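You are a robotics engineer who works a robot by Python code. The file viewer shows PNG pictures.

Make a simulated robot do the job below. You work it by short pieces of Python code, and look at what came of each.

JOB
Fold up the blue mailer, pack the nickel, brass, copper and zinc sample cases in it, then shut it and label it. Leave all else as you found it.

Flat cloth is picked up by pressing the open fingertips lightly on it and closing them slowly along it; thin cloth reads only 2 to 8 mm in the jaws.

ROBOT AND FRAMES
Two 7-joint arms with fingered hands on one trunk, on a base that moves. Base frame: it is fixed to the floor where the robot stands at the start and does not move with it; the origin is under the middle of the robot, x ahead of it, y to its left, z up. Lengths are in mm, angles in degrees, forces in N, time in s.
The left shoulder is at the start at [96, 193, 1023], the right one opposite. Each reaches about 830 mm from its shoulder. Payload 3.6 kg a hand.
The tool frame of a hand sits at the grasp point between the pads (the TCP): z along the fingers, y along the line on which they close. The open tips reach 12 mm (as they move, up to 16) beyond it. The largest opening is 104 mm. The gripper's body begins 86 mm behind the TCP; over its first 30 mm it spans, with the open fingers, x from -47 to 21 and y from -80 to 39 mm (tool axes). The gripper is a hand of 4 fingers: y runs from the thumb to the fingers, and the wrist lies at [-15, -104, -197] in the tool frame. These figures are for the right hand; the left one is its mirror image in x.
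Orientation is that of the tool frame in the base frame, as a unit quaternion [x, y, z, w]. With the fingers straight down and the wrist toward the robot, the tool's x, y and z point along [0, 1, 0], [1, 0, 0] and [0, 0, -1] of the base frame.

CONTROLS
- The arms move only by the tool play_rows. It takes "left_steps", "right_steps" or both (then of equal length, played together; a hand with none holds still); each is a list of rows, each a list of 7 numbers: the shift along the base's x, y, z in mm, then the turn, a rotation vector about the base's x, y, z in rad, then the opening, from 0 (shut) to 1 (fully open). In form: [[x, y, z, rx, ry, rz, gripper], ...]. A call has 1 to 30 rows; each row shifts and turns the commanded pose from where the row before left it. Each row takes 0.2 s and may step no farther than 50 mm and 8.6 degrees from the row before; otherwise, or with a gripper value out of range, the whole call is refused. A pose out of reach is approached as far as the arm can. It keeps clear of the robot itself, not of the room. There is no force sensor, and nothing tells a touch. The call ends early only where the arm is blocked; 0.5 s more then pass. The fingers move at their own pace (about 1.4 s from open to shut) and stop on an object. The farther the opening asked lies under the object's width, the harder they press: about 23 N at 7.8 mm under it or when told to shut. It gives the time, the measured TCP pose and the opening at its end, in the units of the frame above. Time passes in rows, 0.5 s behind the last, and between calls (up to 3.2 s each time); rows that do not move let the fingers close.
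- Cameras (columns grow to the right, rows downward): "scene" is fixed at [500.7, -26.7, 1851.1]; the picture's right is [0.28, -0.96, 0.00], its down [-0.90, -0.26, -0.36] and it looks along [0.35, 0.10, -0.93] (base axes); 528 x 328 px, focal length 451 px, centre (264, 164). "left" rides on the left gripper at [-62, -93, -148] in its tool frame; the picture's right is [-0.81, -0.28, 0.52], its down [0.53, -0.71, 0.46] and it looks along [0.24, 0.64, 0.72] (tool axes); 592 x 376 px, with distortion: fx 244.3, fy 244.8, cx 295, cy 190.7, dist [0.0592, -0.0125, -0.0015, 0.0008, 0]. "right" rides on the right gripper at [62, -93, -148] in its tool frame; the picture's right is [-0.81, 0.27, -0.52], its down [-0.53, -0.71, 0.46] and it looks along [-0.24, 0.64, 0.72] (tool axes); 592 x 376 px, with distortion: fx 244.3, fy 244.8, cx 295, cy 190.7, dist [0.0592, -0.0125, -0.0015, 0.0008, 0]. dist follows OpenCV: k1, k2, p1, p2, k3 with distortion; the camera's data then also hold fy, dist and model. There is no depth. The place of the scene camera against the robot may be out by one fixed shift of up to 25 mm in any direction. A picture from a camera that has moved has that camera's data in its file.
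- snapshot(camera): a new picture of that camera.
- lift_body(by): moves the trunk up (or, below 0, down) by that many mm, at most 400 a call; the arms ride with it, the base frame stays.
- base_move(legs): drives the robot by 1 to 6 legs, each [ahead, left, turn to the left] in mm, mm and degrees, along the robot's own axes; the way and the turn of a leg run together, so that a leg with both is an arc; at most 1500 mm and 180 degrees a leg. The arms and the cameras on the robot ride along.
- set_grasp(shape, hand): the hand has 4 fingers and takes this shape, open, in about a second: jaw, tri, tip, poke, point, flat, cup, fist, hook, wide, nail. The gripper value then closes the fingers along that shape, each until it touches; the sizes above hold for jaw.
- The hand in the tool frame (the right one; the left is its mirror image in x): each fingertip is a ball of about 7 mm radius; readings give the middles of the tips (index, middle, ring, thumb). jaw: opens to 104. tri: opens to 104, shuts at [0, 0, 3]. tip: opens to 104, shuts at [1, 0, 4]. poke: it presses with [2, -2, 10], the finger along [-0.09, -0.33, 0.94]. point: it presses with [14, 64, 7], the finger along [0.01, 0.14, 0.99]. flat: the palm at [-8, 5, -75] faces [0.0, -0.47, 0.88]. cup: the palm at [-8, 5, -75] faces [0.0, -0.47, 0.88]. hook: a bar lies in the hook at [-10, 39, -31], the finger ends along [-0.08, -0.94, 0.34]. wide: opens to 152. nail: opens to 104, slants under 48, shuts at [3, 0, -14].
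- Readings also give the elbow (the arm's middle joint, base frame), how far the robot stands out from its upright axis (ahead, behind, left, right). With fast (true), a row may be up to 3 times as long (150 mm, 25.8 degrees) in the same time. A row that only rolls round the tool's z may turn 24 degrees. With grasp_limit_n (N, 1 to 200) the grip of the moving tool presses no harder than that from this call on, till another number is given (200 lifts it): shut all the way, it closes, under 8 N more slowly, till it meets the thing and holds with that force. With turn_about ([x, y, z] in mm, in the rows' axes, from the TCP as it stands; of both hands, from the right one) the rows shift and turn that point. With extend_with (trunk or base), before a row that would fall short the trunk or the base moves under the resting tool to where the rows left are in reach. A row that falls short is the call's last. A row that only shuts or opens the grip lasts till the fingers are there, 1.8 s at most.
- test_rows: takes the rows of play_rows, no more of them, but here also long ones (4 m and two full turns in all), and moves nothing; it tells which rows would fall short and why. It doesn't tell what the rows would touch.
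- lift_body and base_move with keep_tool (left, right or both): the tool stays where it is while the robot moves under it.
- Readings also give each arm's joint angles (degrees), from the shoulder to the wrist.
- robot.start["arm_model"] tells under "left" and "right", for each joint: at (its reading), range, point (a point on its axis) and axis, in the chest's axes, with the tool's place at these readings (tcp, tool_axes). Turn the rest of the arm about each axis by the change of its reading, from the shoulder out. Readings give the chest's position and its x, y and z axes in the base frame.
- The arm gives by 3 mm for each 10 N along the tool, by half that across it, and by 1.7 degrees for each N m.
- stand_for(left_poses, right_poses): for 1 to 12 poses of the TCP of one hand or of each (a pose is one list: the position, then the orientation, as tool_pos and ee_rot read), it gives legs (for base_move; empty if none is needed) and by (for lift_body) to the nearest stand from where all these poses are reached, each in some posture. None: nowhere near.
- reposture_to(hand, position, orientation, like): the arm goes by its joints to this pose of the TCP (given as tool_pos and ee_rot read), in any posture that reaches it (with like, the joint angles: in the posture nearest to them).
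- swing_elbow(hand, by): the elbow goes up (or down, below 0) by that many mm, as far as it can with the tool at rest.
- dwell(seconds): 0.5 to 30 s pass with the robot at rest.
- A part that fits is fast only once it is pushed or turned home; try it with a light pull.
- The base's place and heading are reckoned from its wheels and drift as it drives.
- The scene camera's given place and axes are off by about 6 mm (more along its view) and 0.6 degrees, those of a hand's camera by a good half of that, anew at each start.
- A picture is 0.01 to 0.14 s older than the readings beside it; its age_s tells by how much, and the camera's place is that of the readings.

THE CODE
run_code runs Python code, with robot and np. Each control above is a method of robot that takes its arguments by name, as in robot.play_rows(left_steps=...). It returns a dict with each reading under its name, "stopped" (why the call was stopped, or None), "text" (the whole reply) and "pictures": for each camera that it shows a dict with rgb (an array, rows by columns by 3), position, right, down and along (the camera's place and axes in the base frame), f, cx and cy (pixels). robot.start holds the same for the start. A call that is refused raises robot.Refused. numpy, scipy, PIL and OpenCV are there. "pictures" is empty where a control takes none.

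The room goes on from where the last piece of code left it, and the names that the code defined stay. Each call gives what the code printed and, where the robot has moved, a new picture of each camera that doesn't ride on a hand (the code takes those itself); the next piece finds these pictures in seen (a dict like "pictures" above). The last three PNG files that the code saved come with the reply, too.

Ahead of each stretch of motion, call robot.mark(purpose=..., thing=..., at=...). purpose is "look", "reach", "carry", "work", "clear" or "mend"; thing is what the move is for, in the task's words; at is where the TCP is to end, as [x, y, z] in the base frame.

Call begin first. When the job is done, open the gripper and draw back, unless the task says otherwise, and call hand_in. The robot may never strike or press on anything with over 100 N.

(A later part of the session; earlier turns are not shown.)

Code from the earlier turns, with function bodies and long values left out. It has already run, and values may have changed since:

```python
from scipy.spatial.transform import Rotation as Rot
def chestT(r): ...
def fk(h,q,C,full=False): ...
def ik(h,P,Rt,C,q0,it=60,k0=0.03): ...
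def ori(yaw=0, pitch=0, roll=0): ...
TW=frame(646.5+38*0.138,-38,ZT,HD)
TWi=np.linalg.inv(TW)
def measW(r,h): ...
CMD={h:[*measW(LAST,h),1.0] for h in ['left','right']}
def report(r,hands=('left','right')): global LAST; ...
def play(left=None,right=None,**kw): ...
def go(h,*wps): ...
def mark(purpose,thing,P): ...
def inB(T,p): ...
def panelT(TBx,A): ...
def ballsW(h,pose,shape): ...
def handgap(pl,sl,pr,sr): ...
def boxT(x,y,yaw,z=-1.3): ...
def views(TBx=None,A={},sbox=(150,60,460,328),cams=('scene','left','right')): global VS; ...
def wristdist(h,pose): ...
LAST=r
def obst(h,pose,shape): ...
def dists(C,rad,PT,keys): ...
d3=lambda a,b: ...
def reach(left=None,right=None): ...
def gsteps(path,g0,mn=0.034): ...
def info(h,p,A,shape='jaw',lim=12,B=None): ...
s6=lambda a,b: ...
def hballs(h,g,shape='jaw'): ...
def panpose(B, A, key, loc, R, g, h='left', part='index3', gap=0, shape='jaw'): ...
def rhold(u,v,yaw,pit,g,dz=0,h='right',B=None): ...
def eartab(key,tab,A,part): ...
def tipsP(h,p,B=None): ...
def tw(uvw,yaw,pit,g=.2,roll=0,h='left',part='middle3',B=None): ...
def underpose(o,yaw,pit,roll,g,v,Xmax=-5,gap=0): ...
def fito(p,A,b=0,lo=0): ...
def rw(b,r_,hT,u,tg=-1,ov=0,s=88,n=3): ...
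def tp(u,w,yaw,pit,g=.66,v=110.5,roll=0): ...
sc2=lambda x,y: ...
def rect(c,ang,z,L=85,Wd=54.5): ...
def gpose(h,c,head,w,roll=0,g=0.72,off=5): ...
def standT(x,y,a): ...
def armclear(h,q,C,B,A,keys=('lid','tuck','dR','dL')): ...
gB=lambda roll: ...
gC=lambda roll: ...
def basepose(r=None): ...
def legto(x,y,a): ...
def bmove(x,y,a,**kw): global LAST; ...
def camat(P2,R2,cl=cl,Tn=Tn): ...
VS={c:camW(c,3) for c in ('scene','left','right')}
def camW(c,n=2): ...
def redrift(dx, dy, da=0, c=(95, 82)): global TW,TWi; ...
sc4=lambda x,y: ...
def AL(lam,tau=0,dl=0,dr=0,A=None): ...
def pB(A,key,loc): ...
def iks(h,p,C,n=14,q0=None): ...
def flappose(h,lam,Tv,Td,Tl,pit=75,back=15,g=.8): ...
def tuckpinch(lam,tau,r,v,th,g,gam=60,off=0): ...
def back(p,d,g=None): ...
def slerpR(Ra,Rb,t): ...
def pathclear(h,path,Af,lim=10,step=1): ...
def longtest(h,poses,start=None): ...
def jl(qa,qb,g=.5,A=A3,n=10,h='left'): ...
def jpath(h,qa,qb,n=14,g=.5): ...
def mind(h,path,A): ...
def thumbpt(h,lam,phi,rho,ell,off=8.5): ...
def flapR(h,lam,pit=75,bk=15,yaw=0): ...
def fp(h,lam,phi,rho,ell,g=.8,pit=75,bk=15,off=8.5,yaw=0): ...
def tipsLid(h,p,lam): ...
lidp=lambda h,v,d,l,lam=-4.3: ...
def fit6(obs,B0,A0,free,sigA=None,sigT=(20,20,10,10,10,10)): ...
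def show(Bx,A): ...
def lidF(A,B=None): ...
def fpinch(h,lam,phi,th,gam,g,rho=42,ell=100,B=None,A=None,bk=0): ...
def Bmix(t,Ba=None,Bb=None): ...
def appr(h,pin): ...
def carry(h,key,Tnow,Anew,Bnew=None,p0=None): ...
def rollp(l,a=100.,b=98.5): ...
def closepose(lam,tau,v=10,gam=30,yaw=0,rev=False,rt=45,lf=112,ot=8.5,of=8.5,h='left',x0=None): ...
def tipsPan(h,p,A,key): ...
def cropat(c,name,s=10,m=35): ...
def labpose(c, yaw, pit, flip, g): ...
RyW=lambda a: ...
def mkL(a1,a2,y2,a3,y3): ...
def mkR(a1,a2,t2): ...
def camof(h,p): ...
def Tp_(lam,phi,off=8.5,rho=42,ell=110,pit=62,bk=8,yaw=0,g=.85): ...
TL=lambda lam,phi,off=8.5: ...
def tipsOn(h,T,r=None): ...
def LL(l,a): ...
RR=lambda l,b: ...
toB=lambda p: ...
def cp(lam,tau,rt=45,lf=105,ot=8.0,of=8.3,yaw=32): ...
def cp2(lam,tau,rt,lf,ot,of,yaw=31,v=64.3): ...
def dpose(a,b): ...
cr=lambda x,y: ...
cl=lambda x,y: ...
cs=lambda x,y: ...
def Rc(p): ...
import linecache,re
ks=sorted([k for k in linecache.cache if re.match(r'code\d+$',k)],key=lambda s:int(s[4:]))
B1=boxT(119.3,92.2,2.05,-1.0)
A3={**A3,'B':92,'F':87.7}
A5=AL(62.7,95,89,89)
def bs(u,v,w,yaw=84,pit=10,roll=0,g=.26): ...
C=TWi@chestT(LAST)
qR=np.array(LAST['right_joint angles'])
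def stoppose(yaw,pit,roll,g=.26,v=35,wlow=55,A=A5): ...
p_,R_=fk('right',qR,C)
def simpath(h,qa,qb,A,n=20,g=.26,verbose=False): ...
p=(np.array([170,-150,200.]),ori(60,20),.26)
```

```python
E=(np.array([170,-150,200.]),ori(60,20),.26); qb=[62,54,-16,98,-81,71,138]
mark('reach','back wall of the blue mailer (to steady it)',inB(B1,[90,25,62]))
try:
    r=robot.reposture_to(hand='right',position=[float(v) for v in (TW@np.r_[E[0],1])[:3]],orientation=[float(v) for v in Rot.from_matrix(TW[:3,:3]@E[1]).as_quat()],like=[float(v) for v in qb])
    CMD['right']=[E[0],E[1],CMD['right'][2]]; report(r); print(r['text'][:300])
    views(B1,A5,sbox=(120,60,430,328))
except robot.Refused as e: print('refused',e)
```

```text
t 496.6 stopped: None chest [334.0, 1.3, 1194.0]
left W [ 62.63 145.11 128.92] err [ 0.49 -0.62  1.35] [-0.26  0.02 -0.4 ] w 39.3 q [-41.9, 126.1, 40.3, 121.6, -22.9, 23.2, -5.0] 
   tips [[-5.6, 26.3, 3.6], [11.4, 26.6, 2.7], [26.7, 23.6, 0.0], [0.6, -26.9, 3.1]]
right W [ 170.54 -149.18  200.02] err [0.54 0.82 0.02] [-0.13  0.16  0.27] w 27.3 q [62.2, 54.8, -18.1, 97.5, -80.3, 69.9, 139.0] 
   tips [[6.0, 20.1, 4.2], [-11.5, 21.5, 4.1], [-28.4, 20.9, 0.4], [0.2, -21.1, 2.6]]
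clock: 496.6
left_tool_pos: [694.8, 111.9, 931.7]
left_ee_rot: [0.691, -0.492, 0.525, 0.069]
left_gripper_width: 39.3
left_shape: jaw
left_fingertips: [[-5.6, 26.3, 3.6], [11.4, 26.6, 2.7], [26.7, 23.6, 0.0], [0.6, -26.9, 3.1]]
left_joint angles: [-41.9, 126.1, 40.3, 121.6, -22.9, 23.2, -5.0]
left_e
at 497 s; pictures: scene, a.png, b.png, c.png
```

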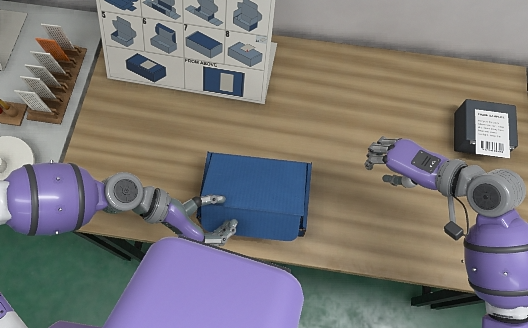

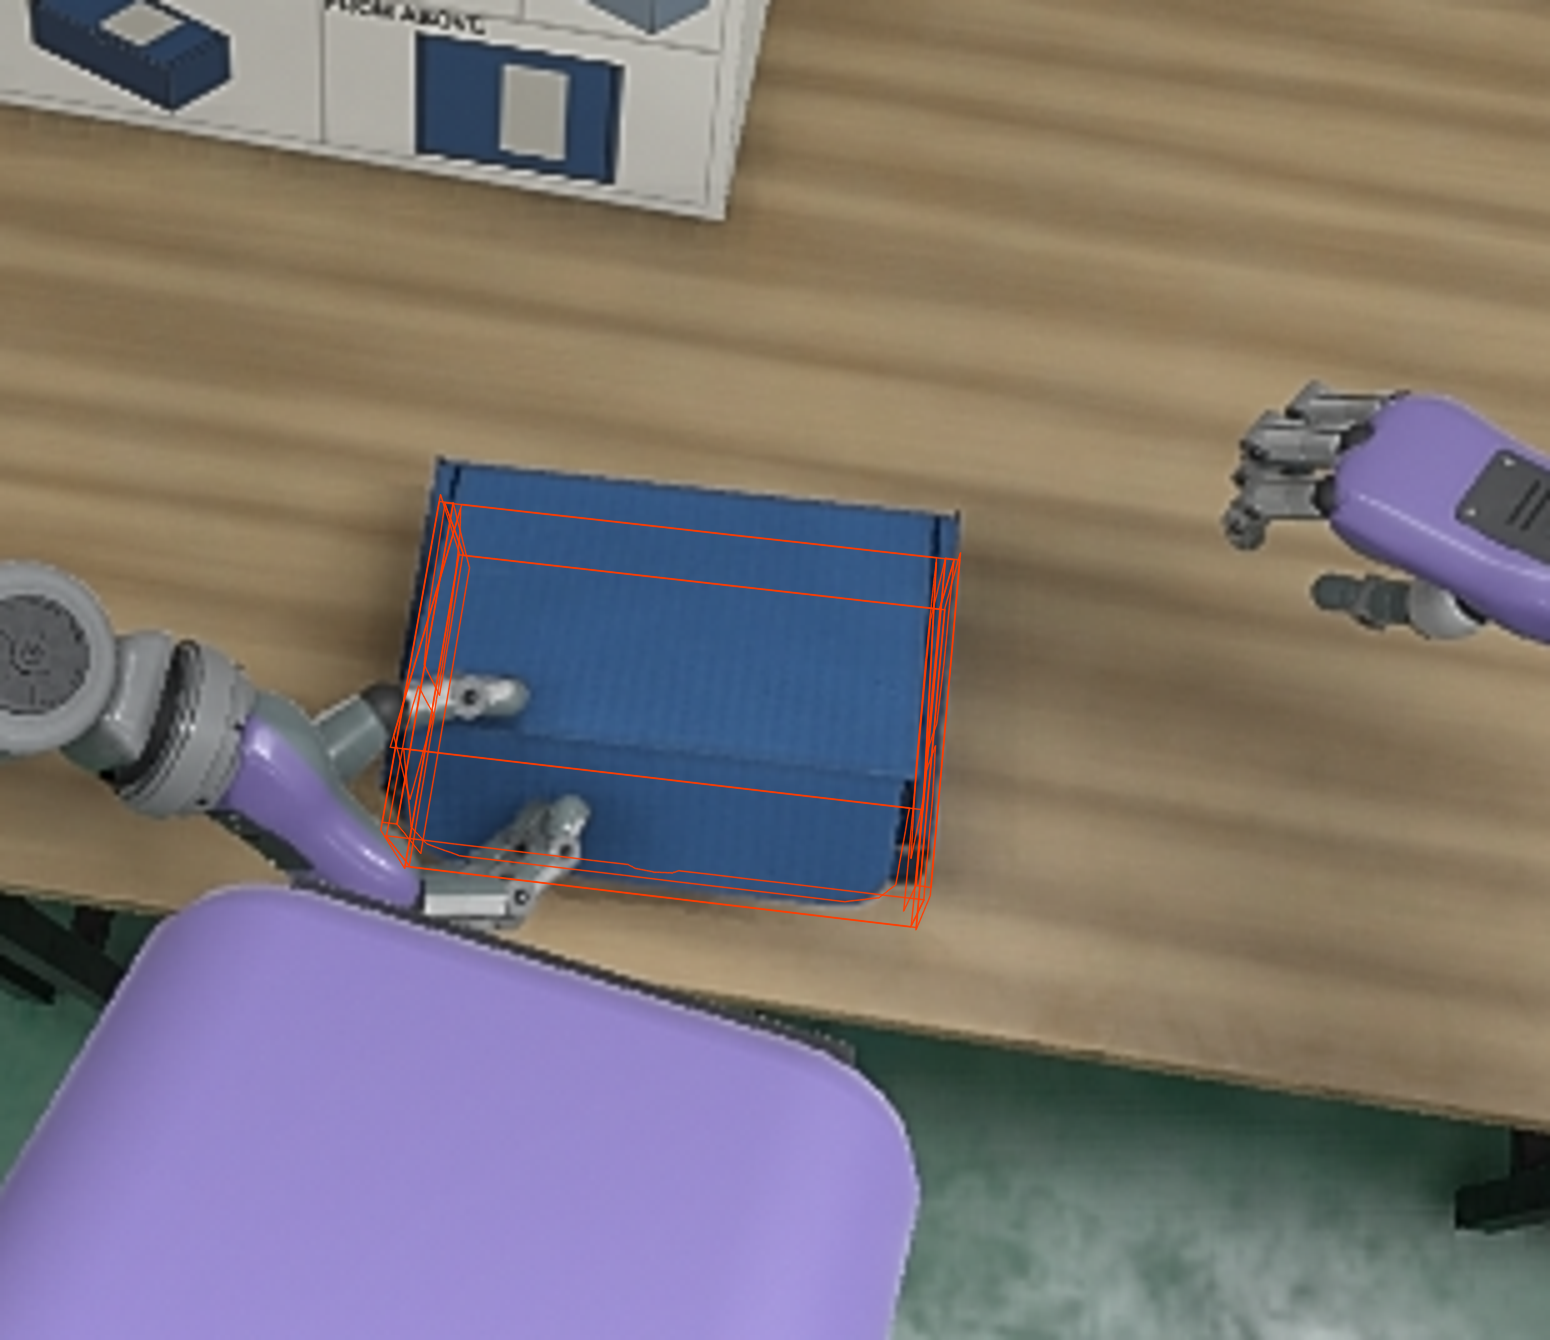

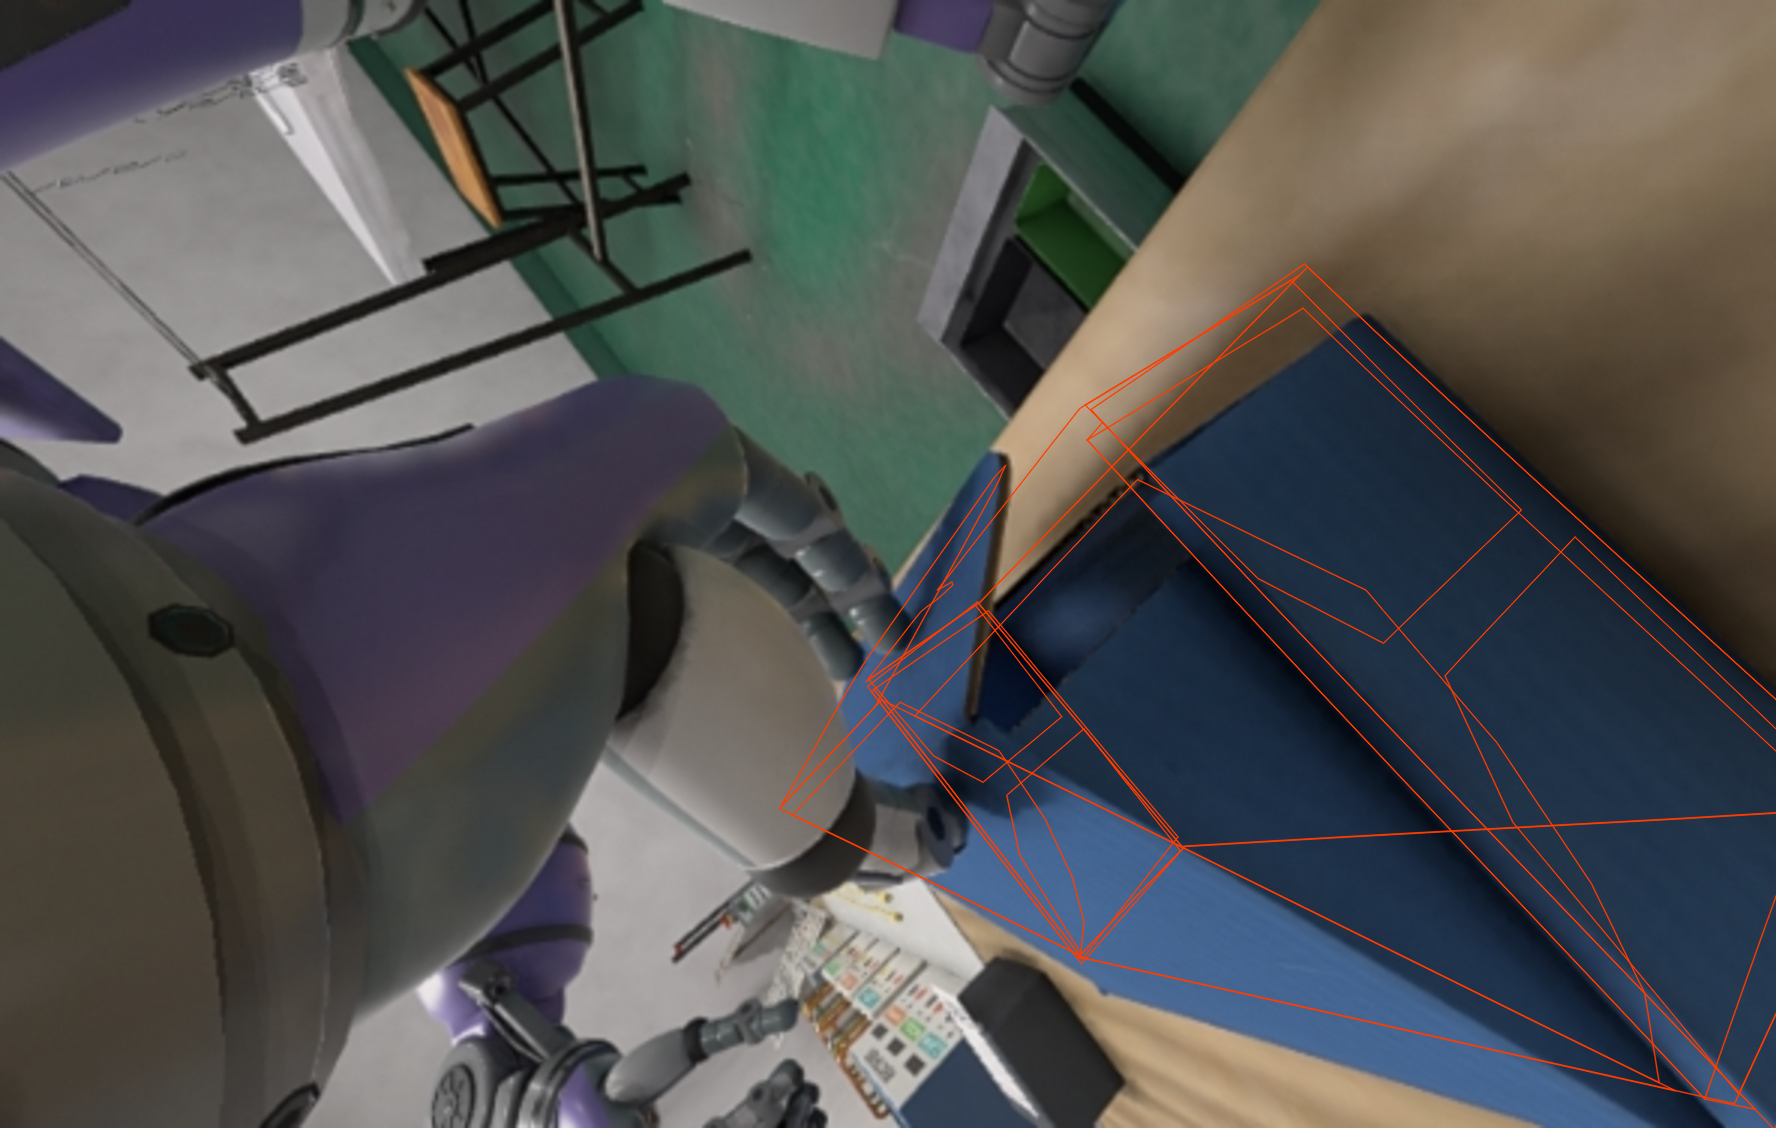

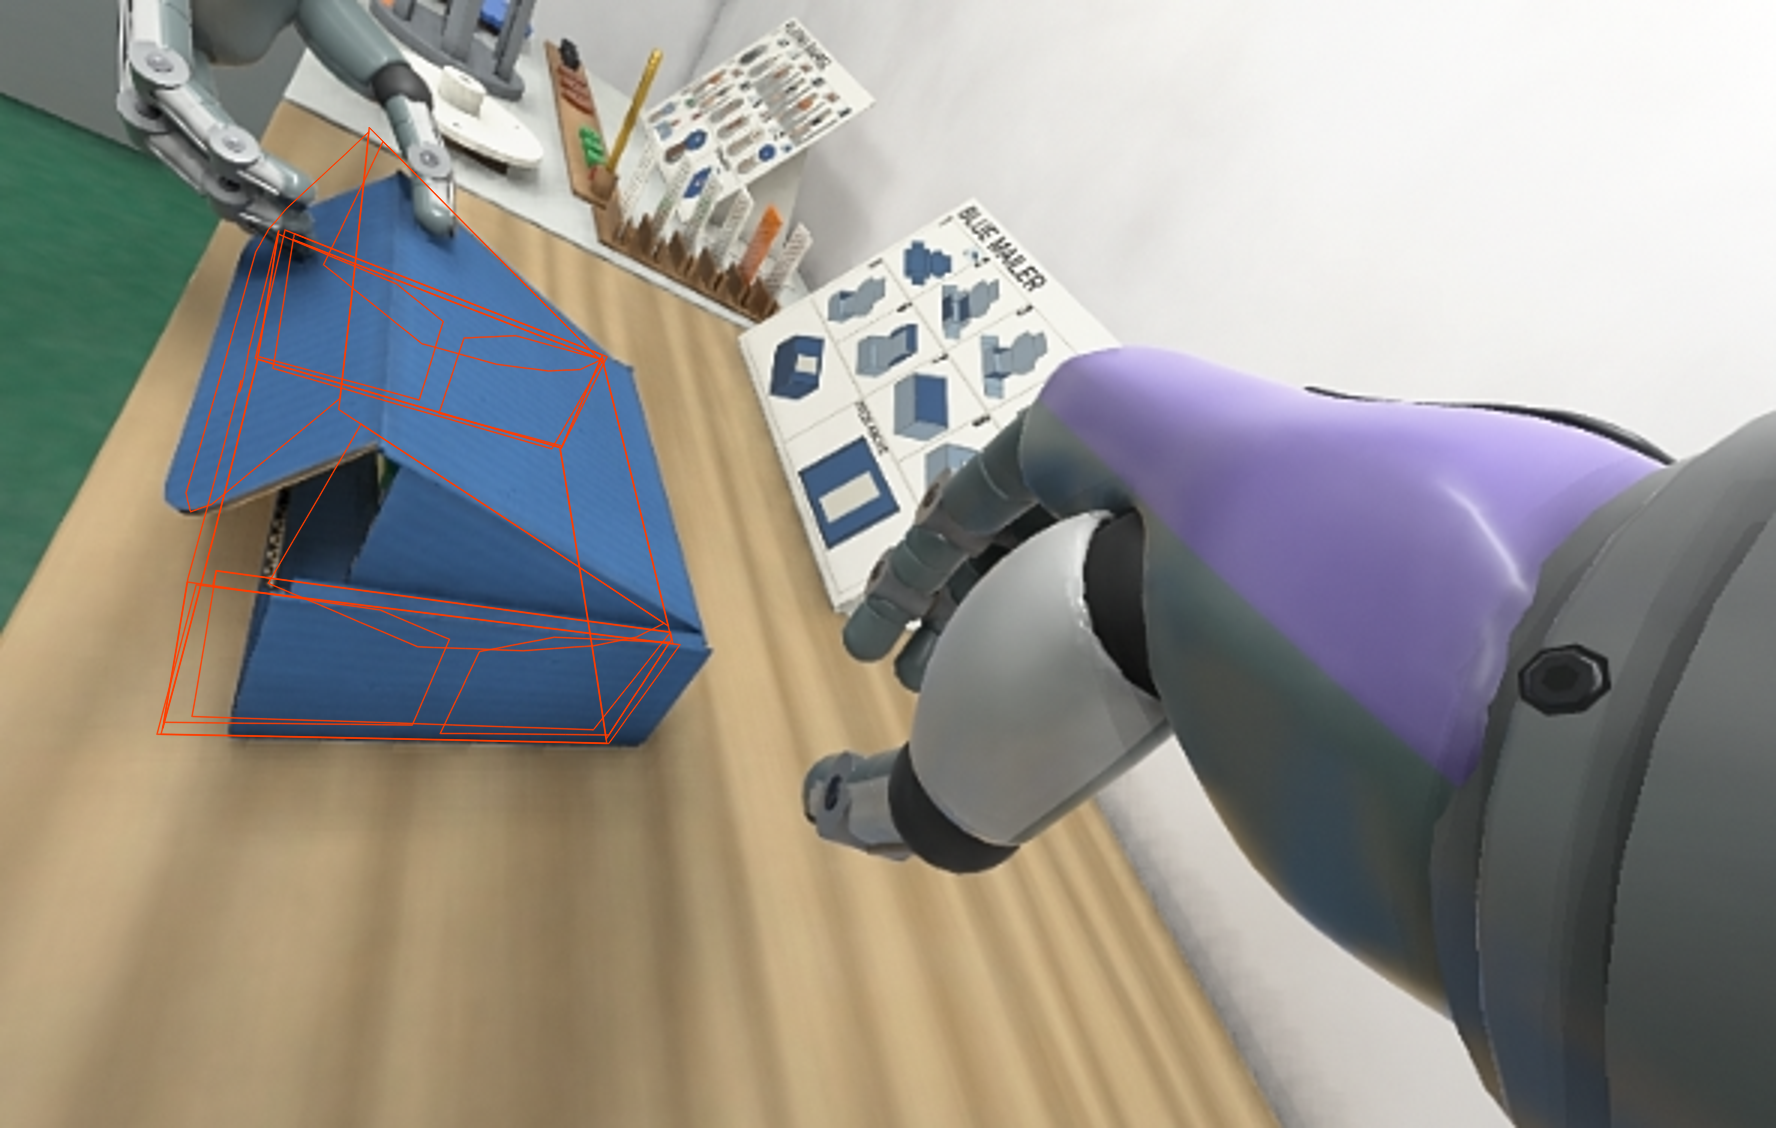

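```python
camS,camL,camR=VS['scene'],VS['left'],VS['right']
obs=[(camR,'base',[-79,-120.5,-1.5],d3(229,737)),(camR,'base',[77.5,-120.5,-1.5],d3(638,745)),(camR,'oR',[77.5,-196.5,-1.5],d3(711,650)),(camR,'oL',[77.5,196.5,-1.5],d3(632,368)),(camR,'oR',[-77.5,-196.5,-1.5],d3(270,595)),
(camR,'lid',[305.5,-108.5,-1],d3(384,455)),(camR,'lid',[305.5,108.5,-1],d3(402,172)),(camR,'tuck',[371,-97,0],d3(172,505)),(camR,'dR',[299,-108.5,0],d3(399,467)),
(camL,'tuck',[305.5,103,0],d3(972,718)),(camL,'F',[-154.7,116.5,0],d3(1138,475)),(camL,'base',[-77.5,120.5,-1.5],d3(1367,315)),(camL,'dL',[299,108.5,0],d3(1010,733)),(camL,'tuck',[374,92,0],d3(1000,455)),(camL,'oR',[77.5,-196.5,0],d3(1105,993)),
(camS,'oL',[77.5,196.5,-1.5],sc2(439,456)),(camS,'oR',[77.5,-196.5,-1.5],sc2(959,511)),(camS,'lid',[305.5,-108.5,-1.5],sc2(915,778)),(camS,'tuck',[377,-83,0],sc2(848,906))]
Bt,A4=fit6(obs,boxT(137,93,2),AL(65,78,89,89),['lid','tuck','F','B'],sigA={'F':1.5,'B':1.5},sigT=(20,20,1,1,1,10))
print(Bt.round(3)); print('tip',pB(A4,'tuck',[377,0,0]).round(1),'rim',pB(A4,'F',[-154.7,0,0]).round(1))
PT=panelT(Bt,A4)
print('on lid',(tipsOn('left',PT['lid'])-[155,0,0]).round(1)[3]); print('on tuck',(tipsOn('left',PT['tuck'])-[305.5,0,0]).round(1)[:3])
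show(Bt,A4)
```

```text
d [-0.5 -0.3  0.8 -0.1  0.2 -0. ] {'lid': 67.2, 'tuck': 73.0, 'F': 88.0, 'B': 91.1} lam 68.3 res [-2.6, 0.8, 0.3, 1.0, 0.7, 0.3, -0.1, -1.0, 2.3, 0.2, -0.4, -0.7, -1.6, -1.2, 0.1, 3.4, 0.9, -0.3, -0.2, 0.9, -0.1, 0.0, 0.4, -1.0, 0.9, 0.3, -0.0, -2.3, 0.2, 1.1, 0.8, 0.8, 1.6, 1.6, 1.6, 1.2, -1.0, 1.6]
 base corners [[63.2, -28.9, -0.1], [218.1, -23.6, -0.7], [209.9, 214.3, -1.0], [55.0, 209.0, -0.4]]
[[  1.    -0.03   0.   136.54]
 [  0.03   1.     0.    92.69]
 [ -0.    -0.     1.    -0.54]
 [  0.     0.     0.     1.  ]]
tip [-108.5    0.    77.2] rim [-80.2   0.   77.2]
on lid [138.9  62.2 -11.8]
on tuck [[ 33.7  45.8  -8.5]
 [ 24.9  36.2 -19.5]
 [ 14.3  30.2 -29.5]]
at 497 s; pictures: a.png, b.png, c.png
```

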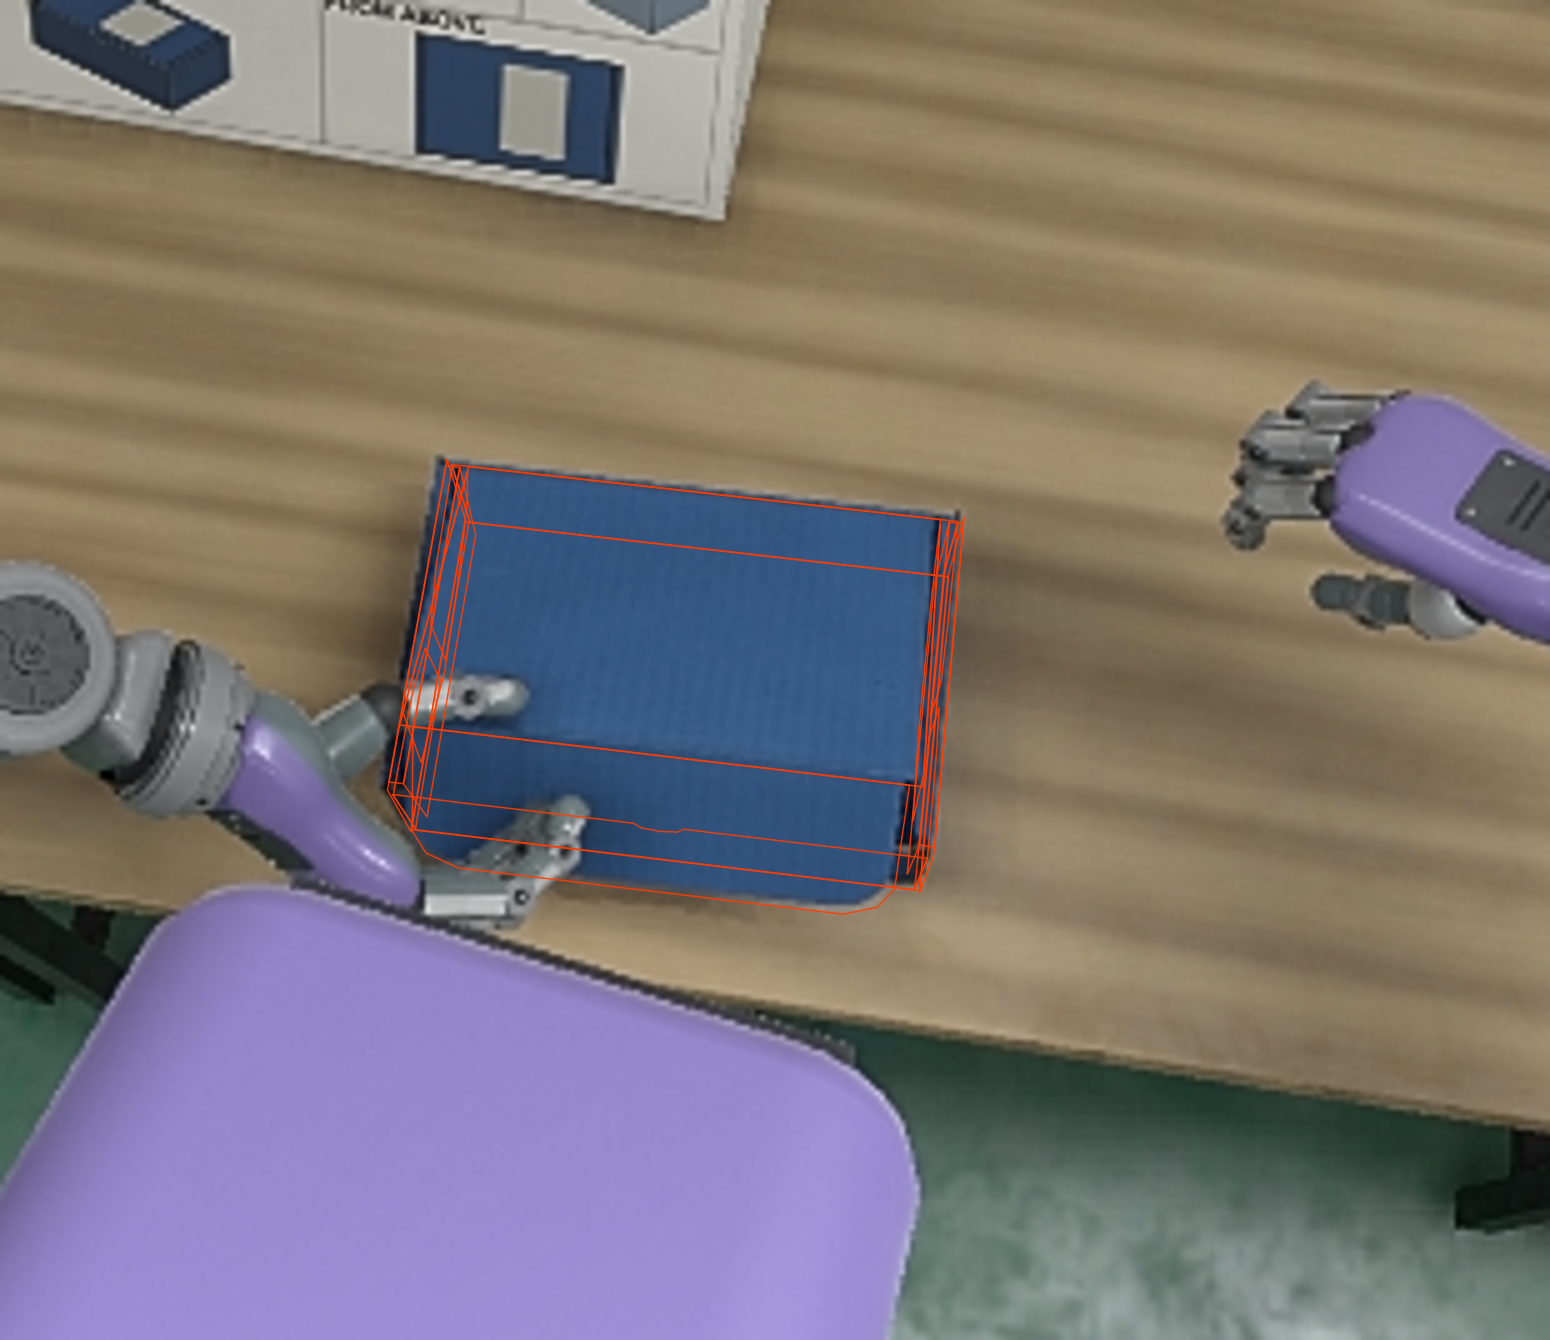

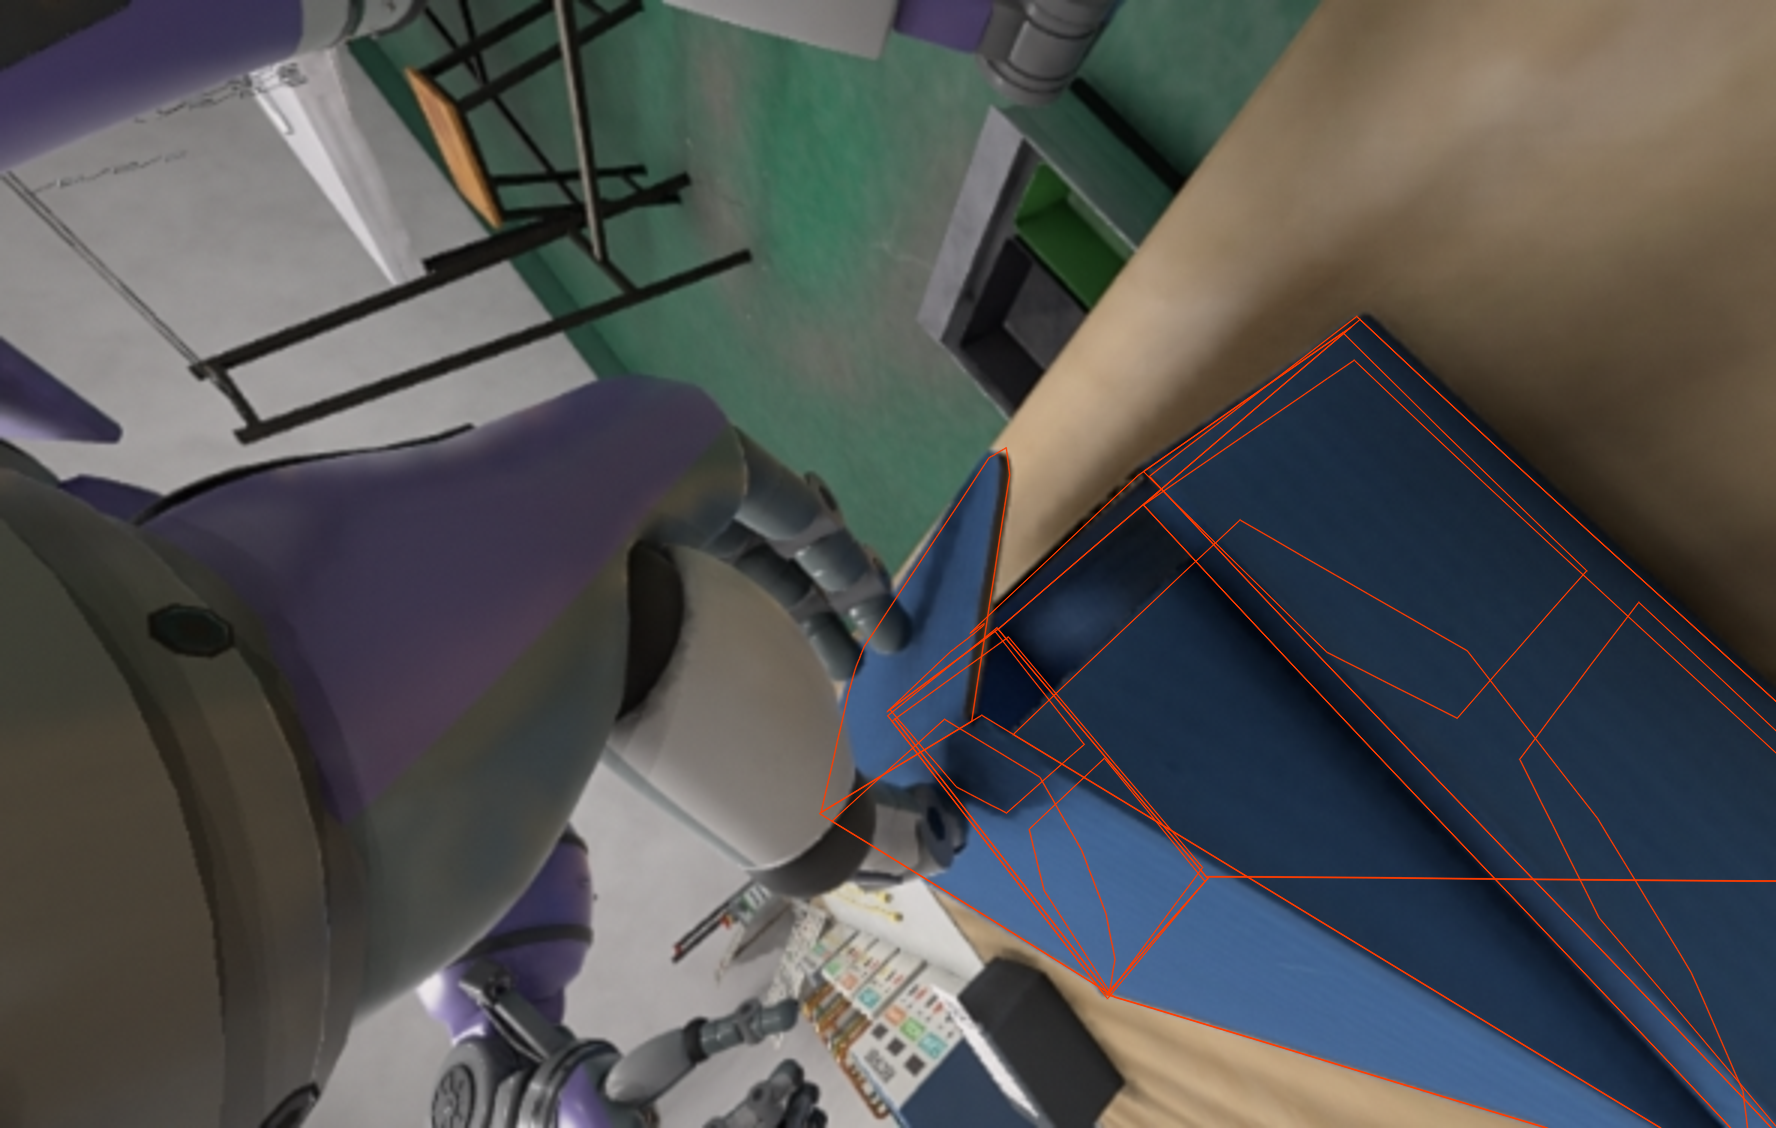

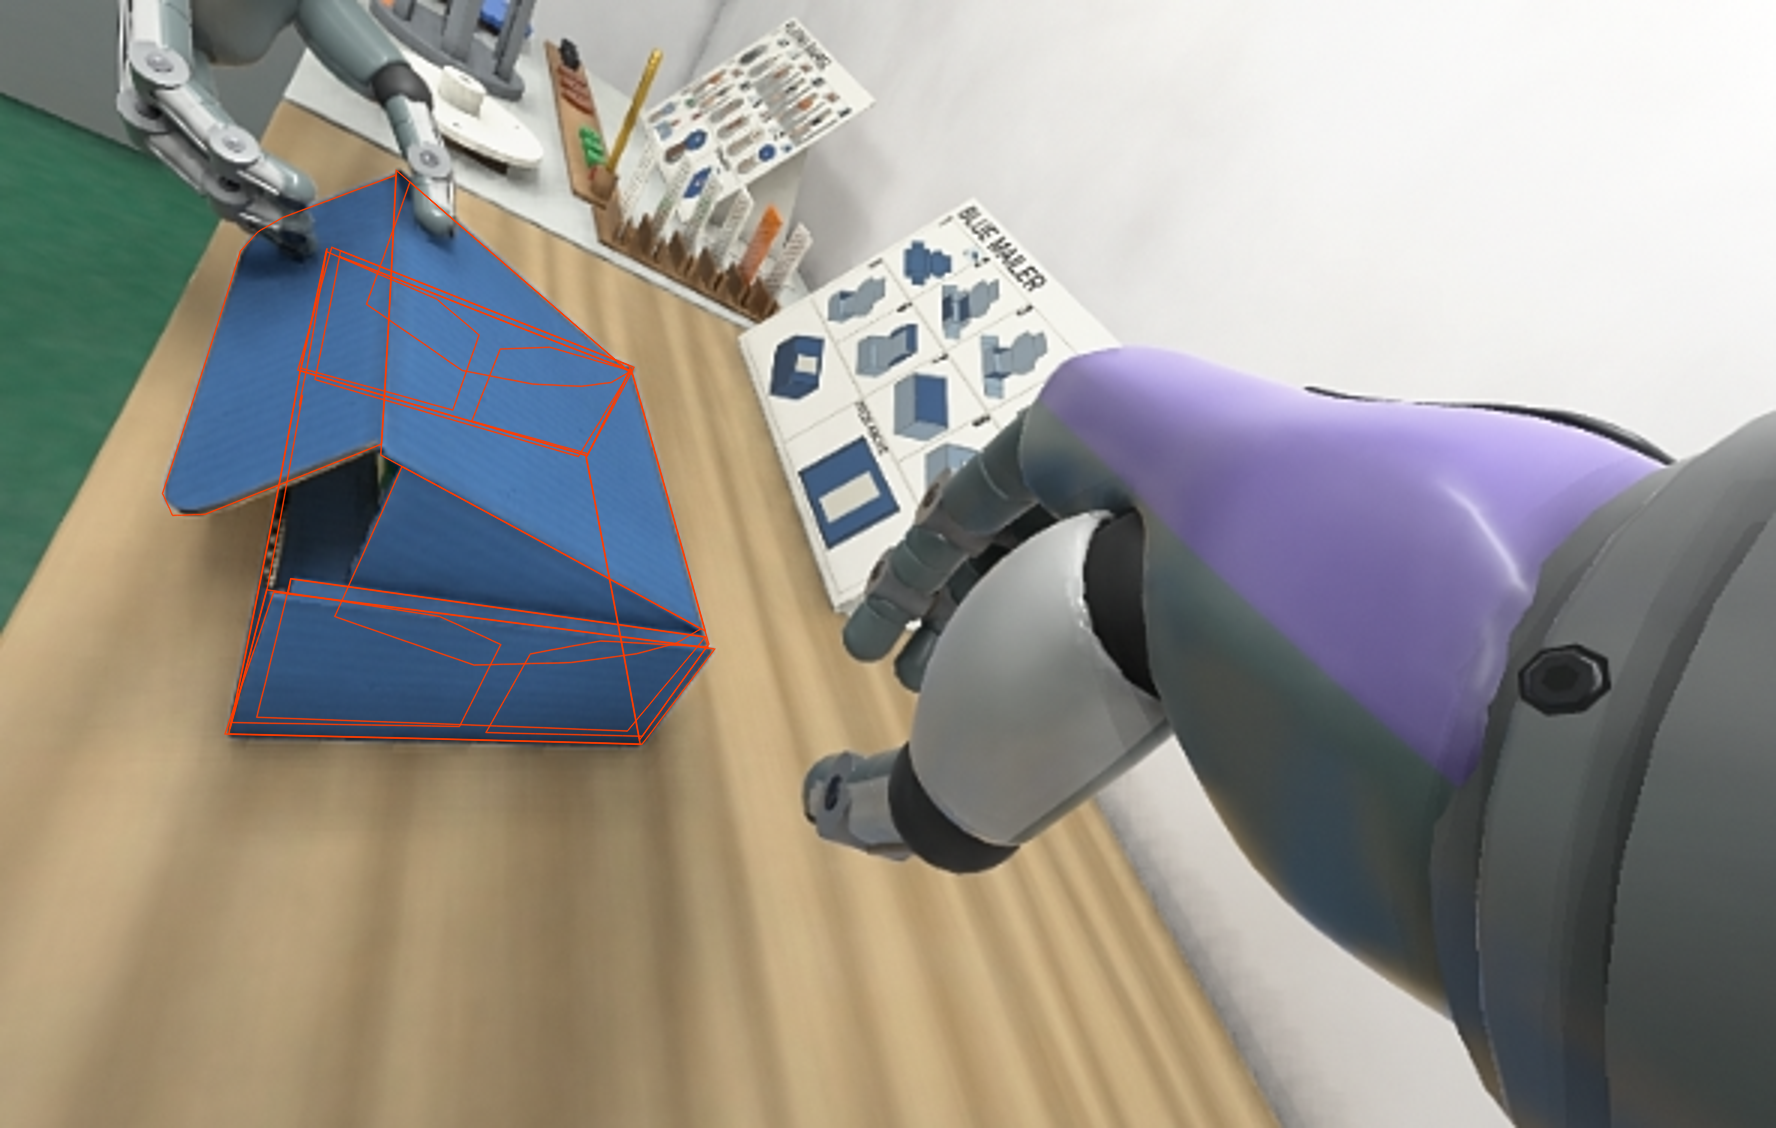

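```python
B1=boxT(136.5,92.7,1.96,-0.8); A3={**A3,'B':91.2,'F':88}; A5=AL(68.3,73,89,89); ub,vb,up=B1[:3,0],B1[:3,1],B1[:3,2]
C=TWi@chestT(LAST)
def gaps(p,A):
    Cc,rad,nm=ballsW('right',p,'jaw'); D=dists(Cc,rad,panelT(B1,A),('B','lid')); d=np.minimum(D['B'],D['lid'])
    return {f:round(float(min(d[i] for i in range(len(nm)) if str(nm[i]).startswith(f))),1) for f in ('index','th','cam')}
for yaw in (86,88,90,92):
    p,k,n_,cB=stoppose(yaw,0,0,g=.4,v=35,wlow=56); print(yaw,k,n_,cB,gaps(p,A5),wristdist('right',p),tipsP('right',p).round(0).tolist())
def cp3(lam,tau,rt,lf,ot=8.5,of=8.5,yaw=32,v=62.2): return closepose(lam,tau,v,45,yaw,True,rt,lf,ot,of)[0]
for a in [(68.3,73,33.7,139,8.5,11.8,32),(67.5,58,39,134,8.5,8.5,31),(62,52,47,128,9.5,8.3,29),(57,54,48,128,8.5,8.3,28),(57,75,47,128,7,8.3,29),(57.5,95,45.5,128,5.5,8.3,31),(58.5,112,44.5,128,4.5,8.3,32),(64,112,44,128,4.5,8.3,32),(67,109,44,128,4.5,8.3,32)]:
    p=cp3(*a); A=AL(a[0],a[1],89,89); print(a,dpose(CMD['left'],p),'tip',pB(A,'tuck',[377,0,0]).round(0),tipsPan('left',p,A,'tuck')[:3],info('left',p,A))
```

```text
86 lid th2 [85. 35. 84.] {'index': 1.3, 'th': -0.8, 'cam': 94.6} 569 [[86.0, 102.0, 64.0], [103.0, 101.0, 64.0], [120.0, 101.0, 68.0], [89.0, 48.0, 65.0]]
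88 B index2 [84. 35. 79.] {'index': -0.9, 'th': -0.4, 'cam': 95.4} 556 [[85.0, 25.0, 64.0], [101.0, 25.0, 64.0], [118.0, 25.0, 68.0], [89.0, -30.0, 65.0]]
90 B index2 [84. 35. 79.] {'index': -1.0, 'th': 1.7, 'cam': 97.1} 560 [[85.0, 25.0, 64.0], [102.0, 25.0, 64.0], [118.0, 26.0, 68.0], [91.0, -29.0, 65.0]]
92 B index2 [84. 35. 79.] {'index': -1.0, 'th': 4.1, 'cam': 98.9} 565 [[85.0, 25.0, 64.0], [102.0, 26.0, 64.0], [118.0, 27.0, 68.0], [93.0, -29.0, 65.0]]
(68.3, 73, 33.7, 139, 8.5, 11.8, 32) (array([ 0.3, -1.2,  1.4]), array([0.2, 0.4, 0.1]), 0.39) tip [-109.    0.   77.] [[34, 45, -9], [25, 35, -19], [17, 28, -32]] P[ 62. 145. 129.] g0.39 wr[ 33. 313. 273.] wd344 {'lid': (2.3, 'th3', 'out'), 'tuck': (-0.0, 'index3', 'out')} {}
(67.5, 58, 39, 134, 8.5, 8.5, 31) (array([-0.6, -2.3,  3.8]), array([ 0.1, 15.4, -0.4]), 0.462) tip [-121.    0.   94.] [[39, 43, -9], [31, 33, -19], [23, 25, -32]] P[ 62. 143. 131.] g0.46 wr[ 72. 312. 277.] wd379 {'lid': (-1.1, 'th3', 'out'), 'tuck': (-0.1, 'index3', 'out')} {}
(62, 52, 47, 128, 9.5, 8.3, 29) (array([ 4. , -3.8, 17.1]), array([ 0.6, 26.1, -1.7]), 0.594) tip [-122.    0.  119.] [[47, 40, -10], [39, 29, -20], [32, 22, -33]] P[ 66. 142. 145.] g0.59 wr[107. 309. 287.] wd411 {'lid': (-1.3, 'th3', 'out'), 'tuck': (0.9, 'index3', 'out')} {}
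(57, 54, 48, 128, 8.5, 8.3, 28) (array([10.2, -3.2, 28. ]), array([ 0.9, 28.8, -2.3]), 0.595) tip [-117.    0.  134.] [[48, 41, -9], [40, 30, -19], [33, 22, -32]] P[ 72. 142. 156.] g0.60 wr[122. 309. 296.] wd423 {'lid': (-1.1, 'th3', 'out'), 'tuck': (0.1, 'index3', 'out')} {}
(57, 75, 47, 128, 7, 8.3, 29) (array([13.2, -2.7, 19.4]), array([ 1.2, 13.9, -1.5]), 0.547) tip [-103.    0.  112.] [[47, 41, -7], [38, 31, -16], [29, 23, -29]] P[ 75. 143. 147.] g0.55 wr[ 85. 309. 296.] wd387 {'lid': (-1.3, 'th3', 'out'), 'tuck': (-1.5, 'index3', 'out')} {}
(57.5, 95, 45.5, 128, 5.5, 8.3, 31) (array([18.3, -1.9, 12.3]), array([ 0.7, -0.9, -0.3]), 0.476) tip [-84.   0.  95.] [[46, 43, -6], [35, 32, -14], [25, 25, -25]] P[ 80. 144. 140.] g0.48 wr[ 49. 311. 285.] wd355 {'lid': (-0.8, 'th3', 'out'), 'tuck': (-2.8, 'index3', 'out'), 'dL': (10.4, 'th1', 'in')} {}
(58.5, 112, 44.5, 128, 4.5, 8.3, 32) (array([23.1, -0.7,  7. ]), array([  0.6, -14.3,   0.1]), 0.404) tip [-64.   0.  86.] [[44, 45, -5], [34, 34, -12], [22, 27, -23]] P[ 85. 145. 135.] g0.40 wr[ 20. 312. 268.] wd333 {'lid': (-1.4, 'th3', 'out'), 'tuck': (-4.1, 'index3', 'out'), 'dL': (7.2, 'th1', 'in')} {}
(64, 112, 44, 128, 4.5, 8.3, 32) (array([18.1, -0.8, -5. ]), array([  0.8, -19.4,   0.1]), 0.399) tip [-64.   0.  72.] [[44, 45, -5], [33, 34, -12], [22, 27, -22]] P[ 80. 145. 123.] g0.40 wr[  4. 312. 250.] wd325 {'F': (11.1, 'index2', 'out'), 'lid': (-1.2, 'th3', 'out'), 'tuck': (-4.0, 'index3', 'out'), 'dL': (7.5, 'th1', 'in')} {}
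(67, 109, 44, 128, 4.5, 8.3, 32) (array([ 14.9,  -1.1, -11.6]), array([  0.8, -20.3,   0.1]), 0.411) tip [-68.   0.  65.] [[44, 44, -4], [33, 34, -12], [22, 27, -23]] P[ 77. 145. 116.] g0.41 wr[ -2. 311. 242.] wd323 {'F': (4.5, 'index2', 'out'), 'lid': (-1.1, 'th3', 'out'), 'tuck': (-3.9, 'index3', 'out'), 'dL': (8.0, 'th1', 'in')} {}
at 497 s; pictures: none, as the robot has not moved
```

```python
SP,k,n_,cB=stoppose(87.5,0,0,g=.4,v=35,wlow=56); t_=tipsP('right',SP); SP=(SP[0]+vb*(72-t_[0,1])+ub*0.5,SP[1],.4); print(gaps(SP,A5),tipsP('right',SP).round(0).tolist(),wristdist('right',SP))
R0=CMD['right'][1]
rp=gsteps(go('right',(SP[0]+ub*8-vb*165+up*85,slerpR(R0,SP[1],.6),.33,5),(SP[0]+ub*17-vb*30+up*22,slerpR(R0,SP[1],.97),.4,5),(SP[0]+ub*6-vb*3+up*2,SP[1],.4,3),(*SP,2)),.26)
pathclear('right',rp,AL(57,54,89,89),14)
ka=[(68.2,66,35.5,137,8.5,10.5,32),(67.5,58,39,134,8.8,8.5,31),(66,53,43,131,9.5,8.3,30),(63.5,52,46,129,9.8,8.3,29.3),(61,52,47.5,128,9.5,8.3,28.7),(59,53,48,128,9,8.3,28.3),(58,54,48,128,8.5,8.3,28)]
kb=[(57.5,58,48,128,8.2,8.3,28.2),(57.2,66,47.5,128,7.6,8.3,28.6),(57,76,47,128,7,8.3,29),(57.2,86,46.2,128,6.2,8.3,30),(57.5,95,45.5,128,5.5,8.3,31),(58,104,45,128,5,8.3,31.5),(58.5,112,44.5,128,4.5,8.3,32)]
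la=[cp3(*a) for a in ka]; lb=[cp3(*a) for a in kb]
print([round(p[2],3) for p in la+lb]); print([round(np.degrees(Rot.from_matrix(b[1]@a[1].T).magnitude()),1) for a,b in zip([CMD['left']]+la+lb,la+lb)])
print(len(rp),min(handgap(l,'jaw',SP,'jaw')[0] for l in la+lb))
lp=[tuple(CMD['left'])]*8+la+lb; rp2=rp+[SP]*7
print(reach(left=lp,right=rp2))
print(longtest('right',rp+[(SP[0]+up*60+ub*10,SP[1],.4),(np.array([230,-100,170.]),ori(50,20),.4),(np.array([240,-380,120.]),ori(-10,55),.4),labpose((318,-430,73),-20,60,False,.3)]).split('\n')[0])
s_=camW('scene'); print(np.abs(s_['rgb'].astype(float)-VS['scene']['rgb'])[140:250,190:320].mean())
```

```text
{'index': -0.2, 'th': -0.3, 'cam': 95.3} [[85.0, 72.0, 64.0], [102.0, 72.0, 64.0], [118.0, 72.0, 68.0], [89.0, 17.0, 65.0]] 564
   11 [236. 132.  73.] {'B': (10.8, 'index3', 'out'), 'lid': (11.4, 'index3', 'out')} {}
   12 [231. 137.  69.] {'B': (5.7, 'th2', 'out'), 'lid': (5.7, 'th2', 'out')} {}
   13 [227. 139.  68.] {'B': (1.9, 'th2', 'out'), 'lid': (1.8, 'th2', 'out')} {}
   14 [225. 140.  67.] {'B': (-0.4, 'th2', 'out'), 'lid': (-0.5, 'th2', 'out')} {}
[0.415, 0.463, 0.53, 0.577, 0.598, 0.599, 0.595, 0.59, 0.571, 0.544, 0.51, 0.476, 0.44, 0.404]
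[np.float64(7.0), np.float64(8.6), np.float64(5.8), np.float64(3.4), np.float64(2.3), np.float64(0.9), np.float64(0.2), np.float64(2.4), np.float64(5.4), np.float64(6.8), np.float64(7.4), np.float64(6.8), np.float64(7.0), np.float64(6.4)]
15 81.4
every row is in reach
every row is in reach
0.5829137529137529
at 497 s; pictures: scene
```

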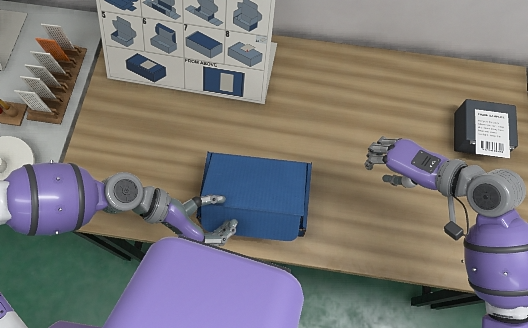

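```python
K=np.array([(68.3,73,33.7,139,8.5,11.8,32)]+ka); ti=np.interp(np.linspace(0,1,16)[1:],[0,.1,.22,.38,.54,.7,.85,1],np.arange(8))
la=[cp3(*[np.interp(t,np.arange(8),K[:,j]) for j in range(7)]) for t in ti]
lp=gsteps(la+lb,CMD['left'][2],0.0335); print([round(p[2],3) for p in lp])
rp2=rp+[SP]*7
t=reach(left=lp,right=rp2); print(t)
if t.startswith('every'):
    mark('mend','tuck flap of the blue mailer',lp[-1][0])
    r=play(left=lp,right=rp2)
    A5=AL(58.5,110,89,89); views(B1,A5)
```

```text
[0.386, 0.427, 0.427, 0.482, 0.482, 0.536, 0.536, 0.575, 0.575, 0.575, 0.575, 0.575, 0.575, 0.575, 0.575, 0.575, 0.575, 0.575, 0.51, 0.476, 0.44, 0.404]
every row is in reach
t 501.5 stopped: None chest [333.7, 1.4, 1194.1]
left W [ 81.73 145.31 136.02] err [-3.49  0.27  1.43] [-0.07  0.4  -0.3 ] w 45.2 q [-41.5, 125.3, 39.2, 124.5, -28.4, 12.4, -11.4] 
   tips [[-4.5, 31.7, 2.2], [10.9, 30.4, 3.1], [27.8, 29.2, 0.0], [-0.2, -26.2, 2.0]]
right W [226.95 140.63  67.42] err [2.07 0.51 0.38] [-0.12 -0.11 -0.31] w 41.9 q [89.2, 5.1, -53.4, 52.4, -102.2, 74.6, 123.7] 
   tips [[4.9, 28.1, 4.5], [-11.3, 28.0, 3.8], [-27.5, 28.0, -0.2], [-1.0, -29.1, 2.6]]
at 502 s; pictures: scene, a.png, b.png, c.png
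```

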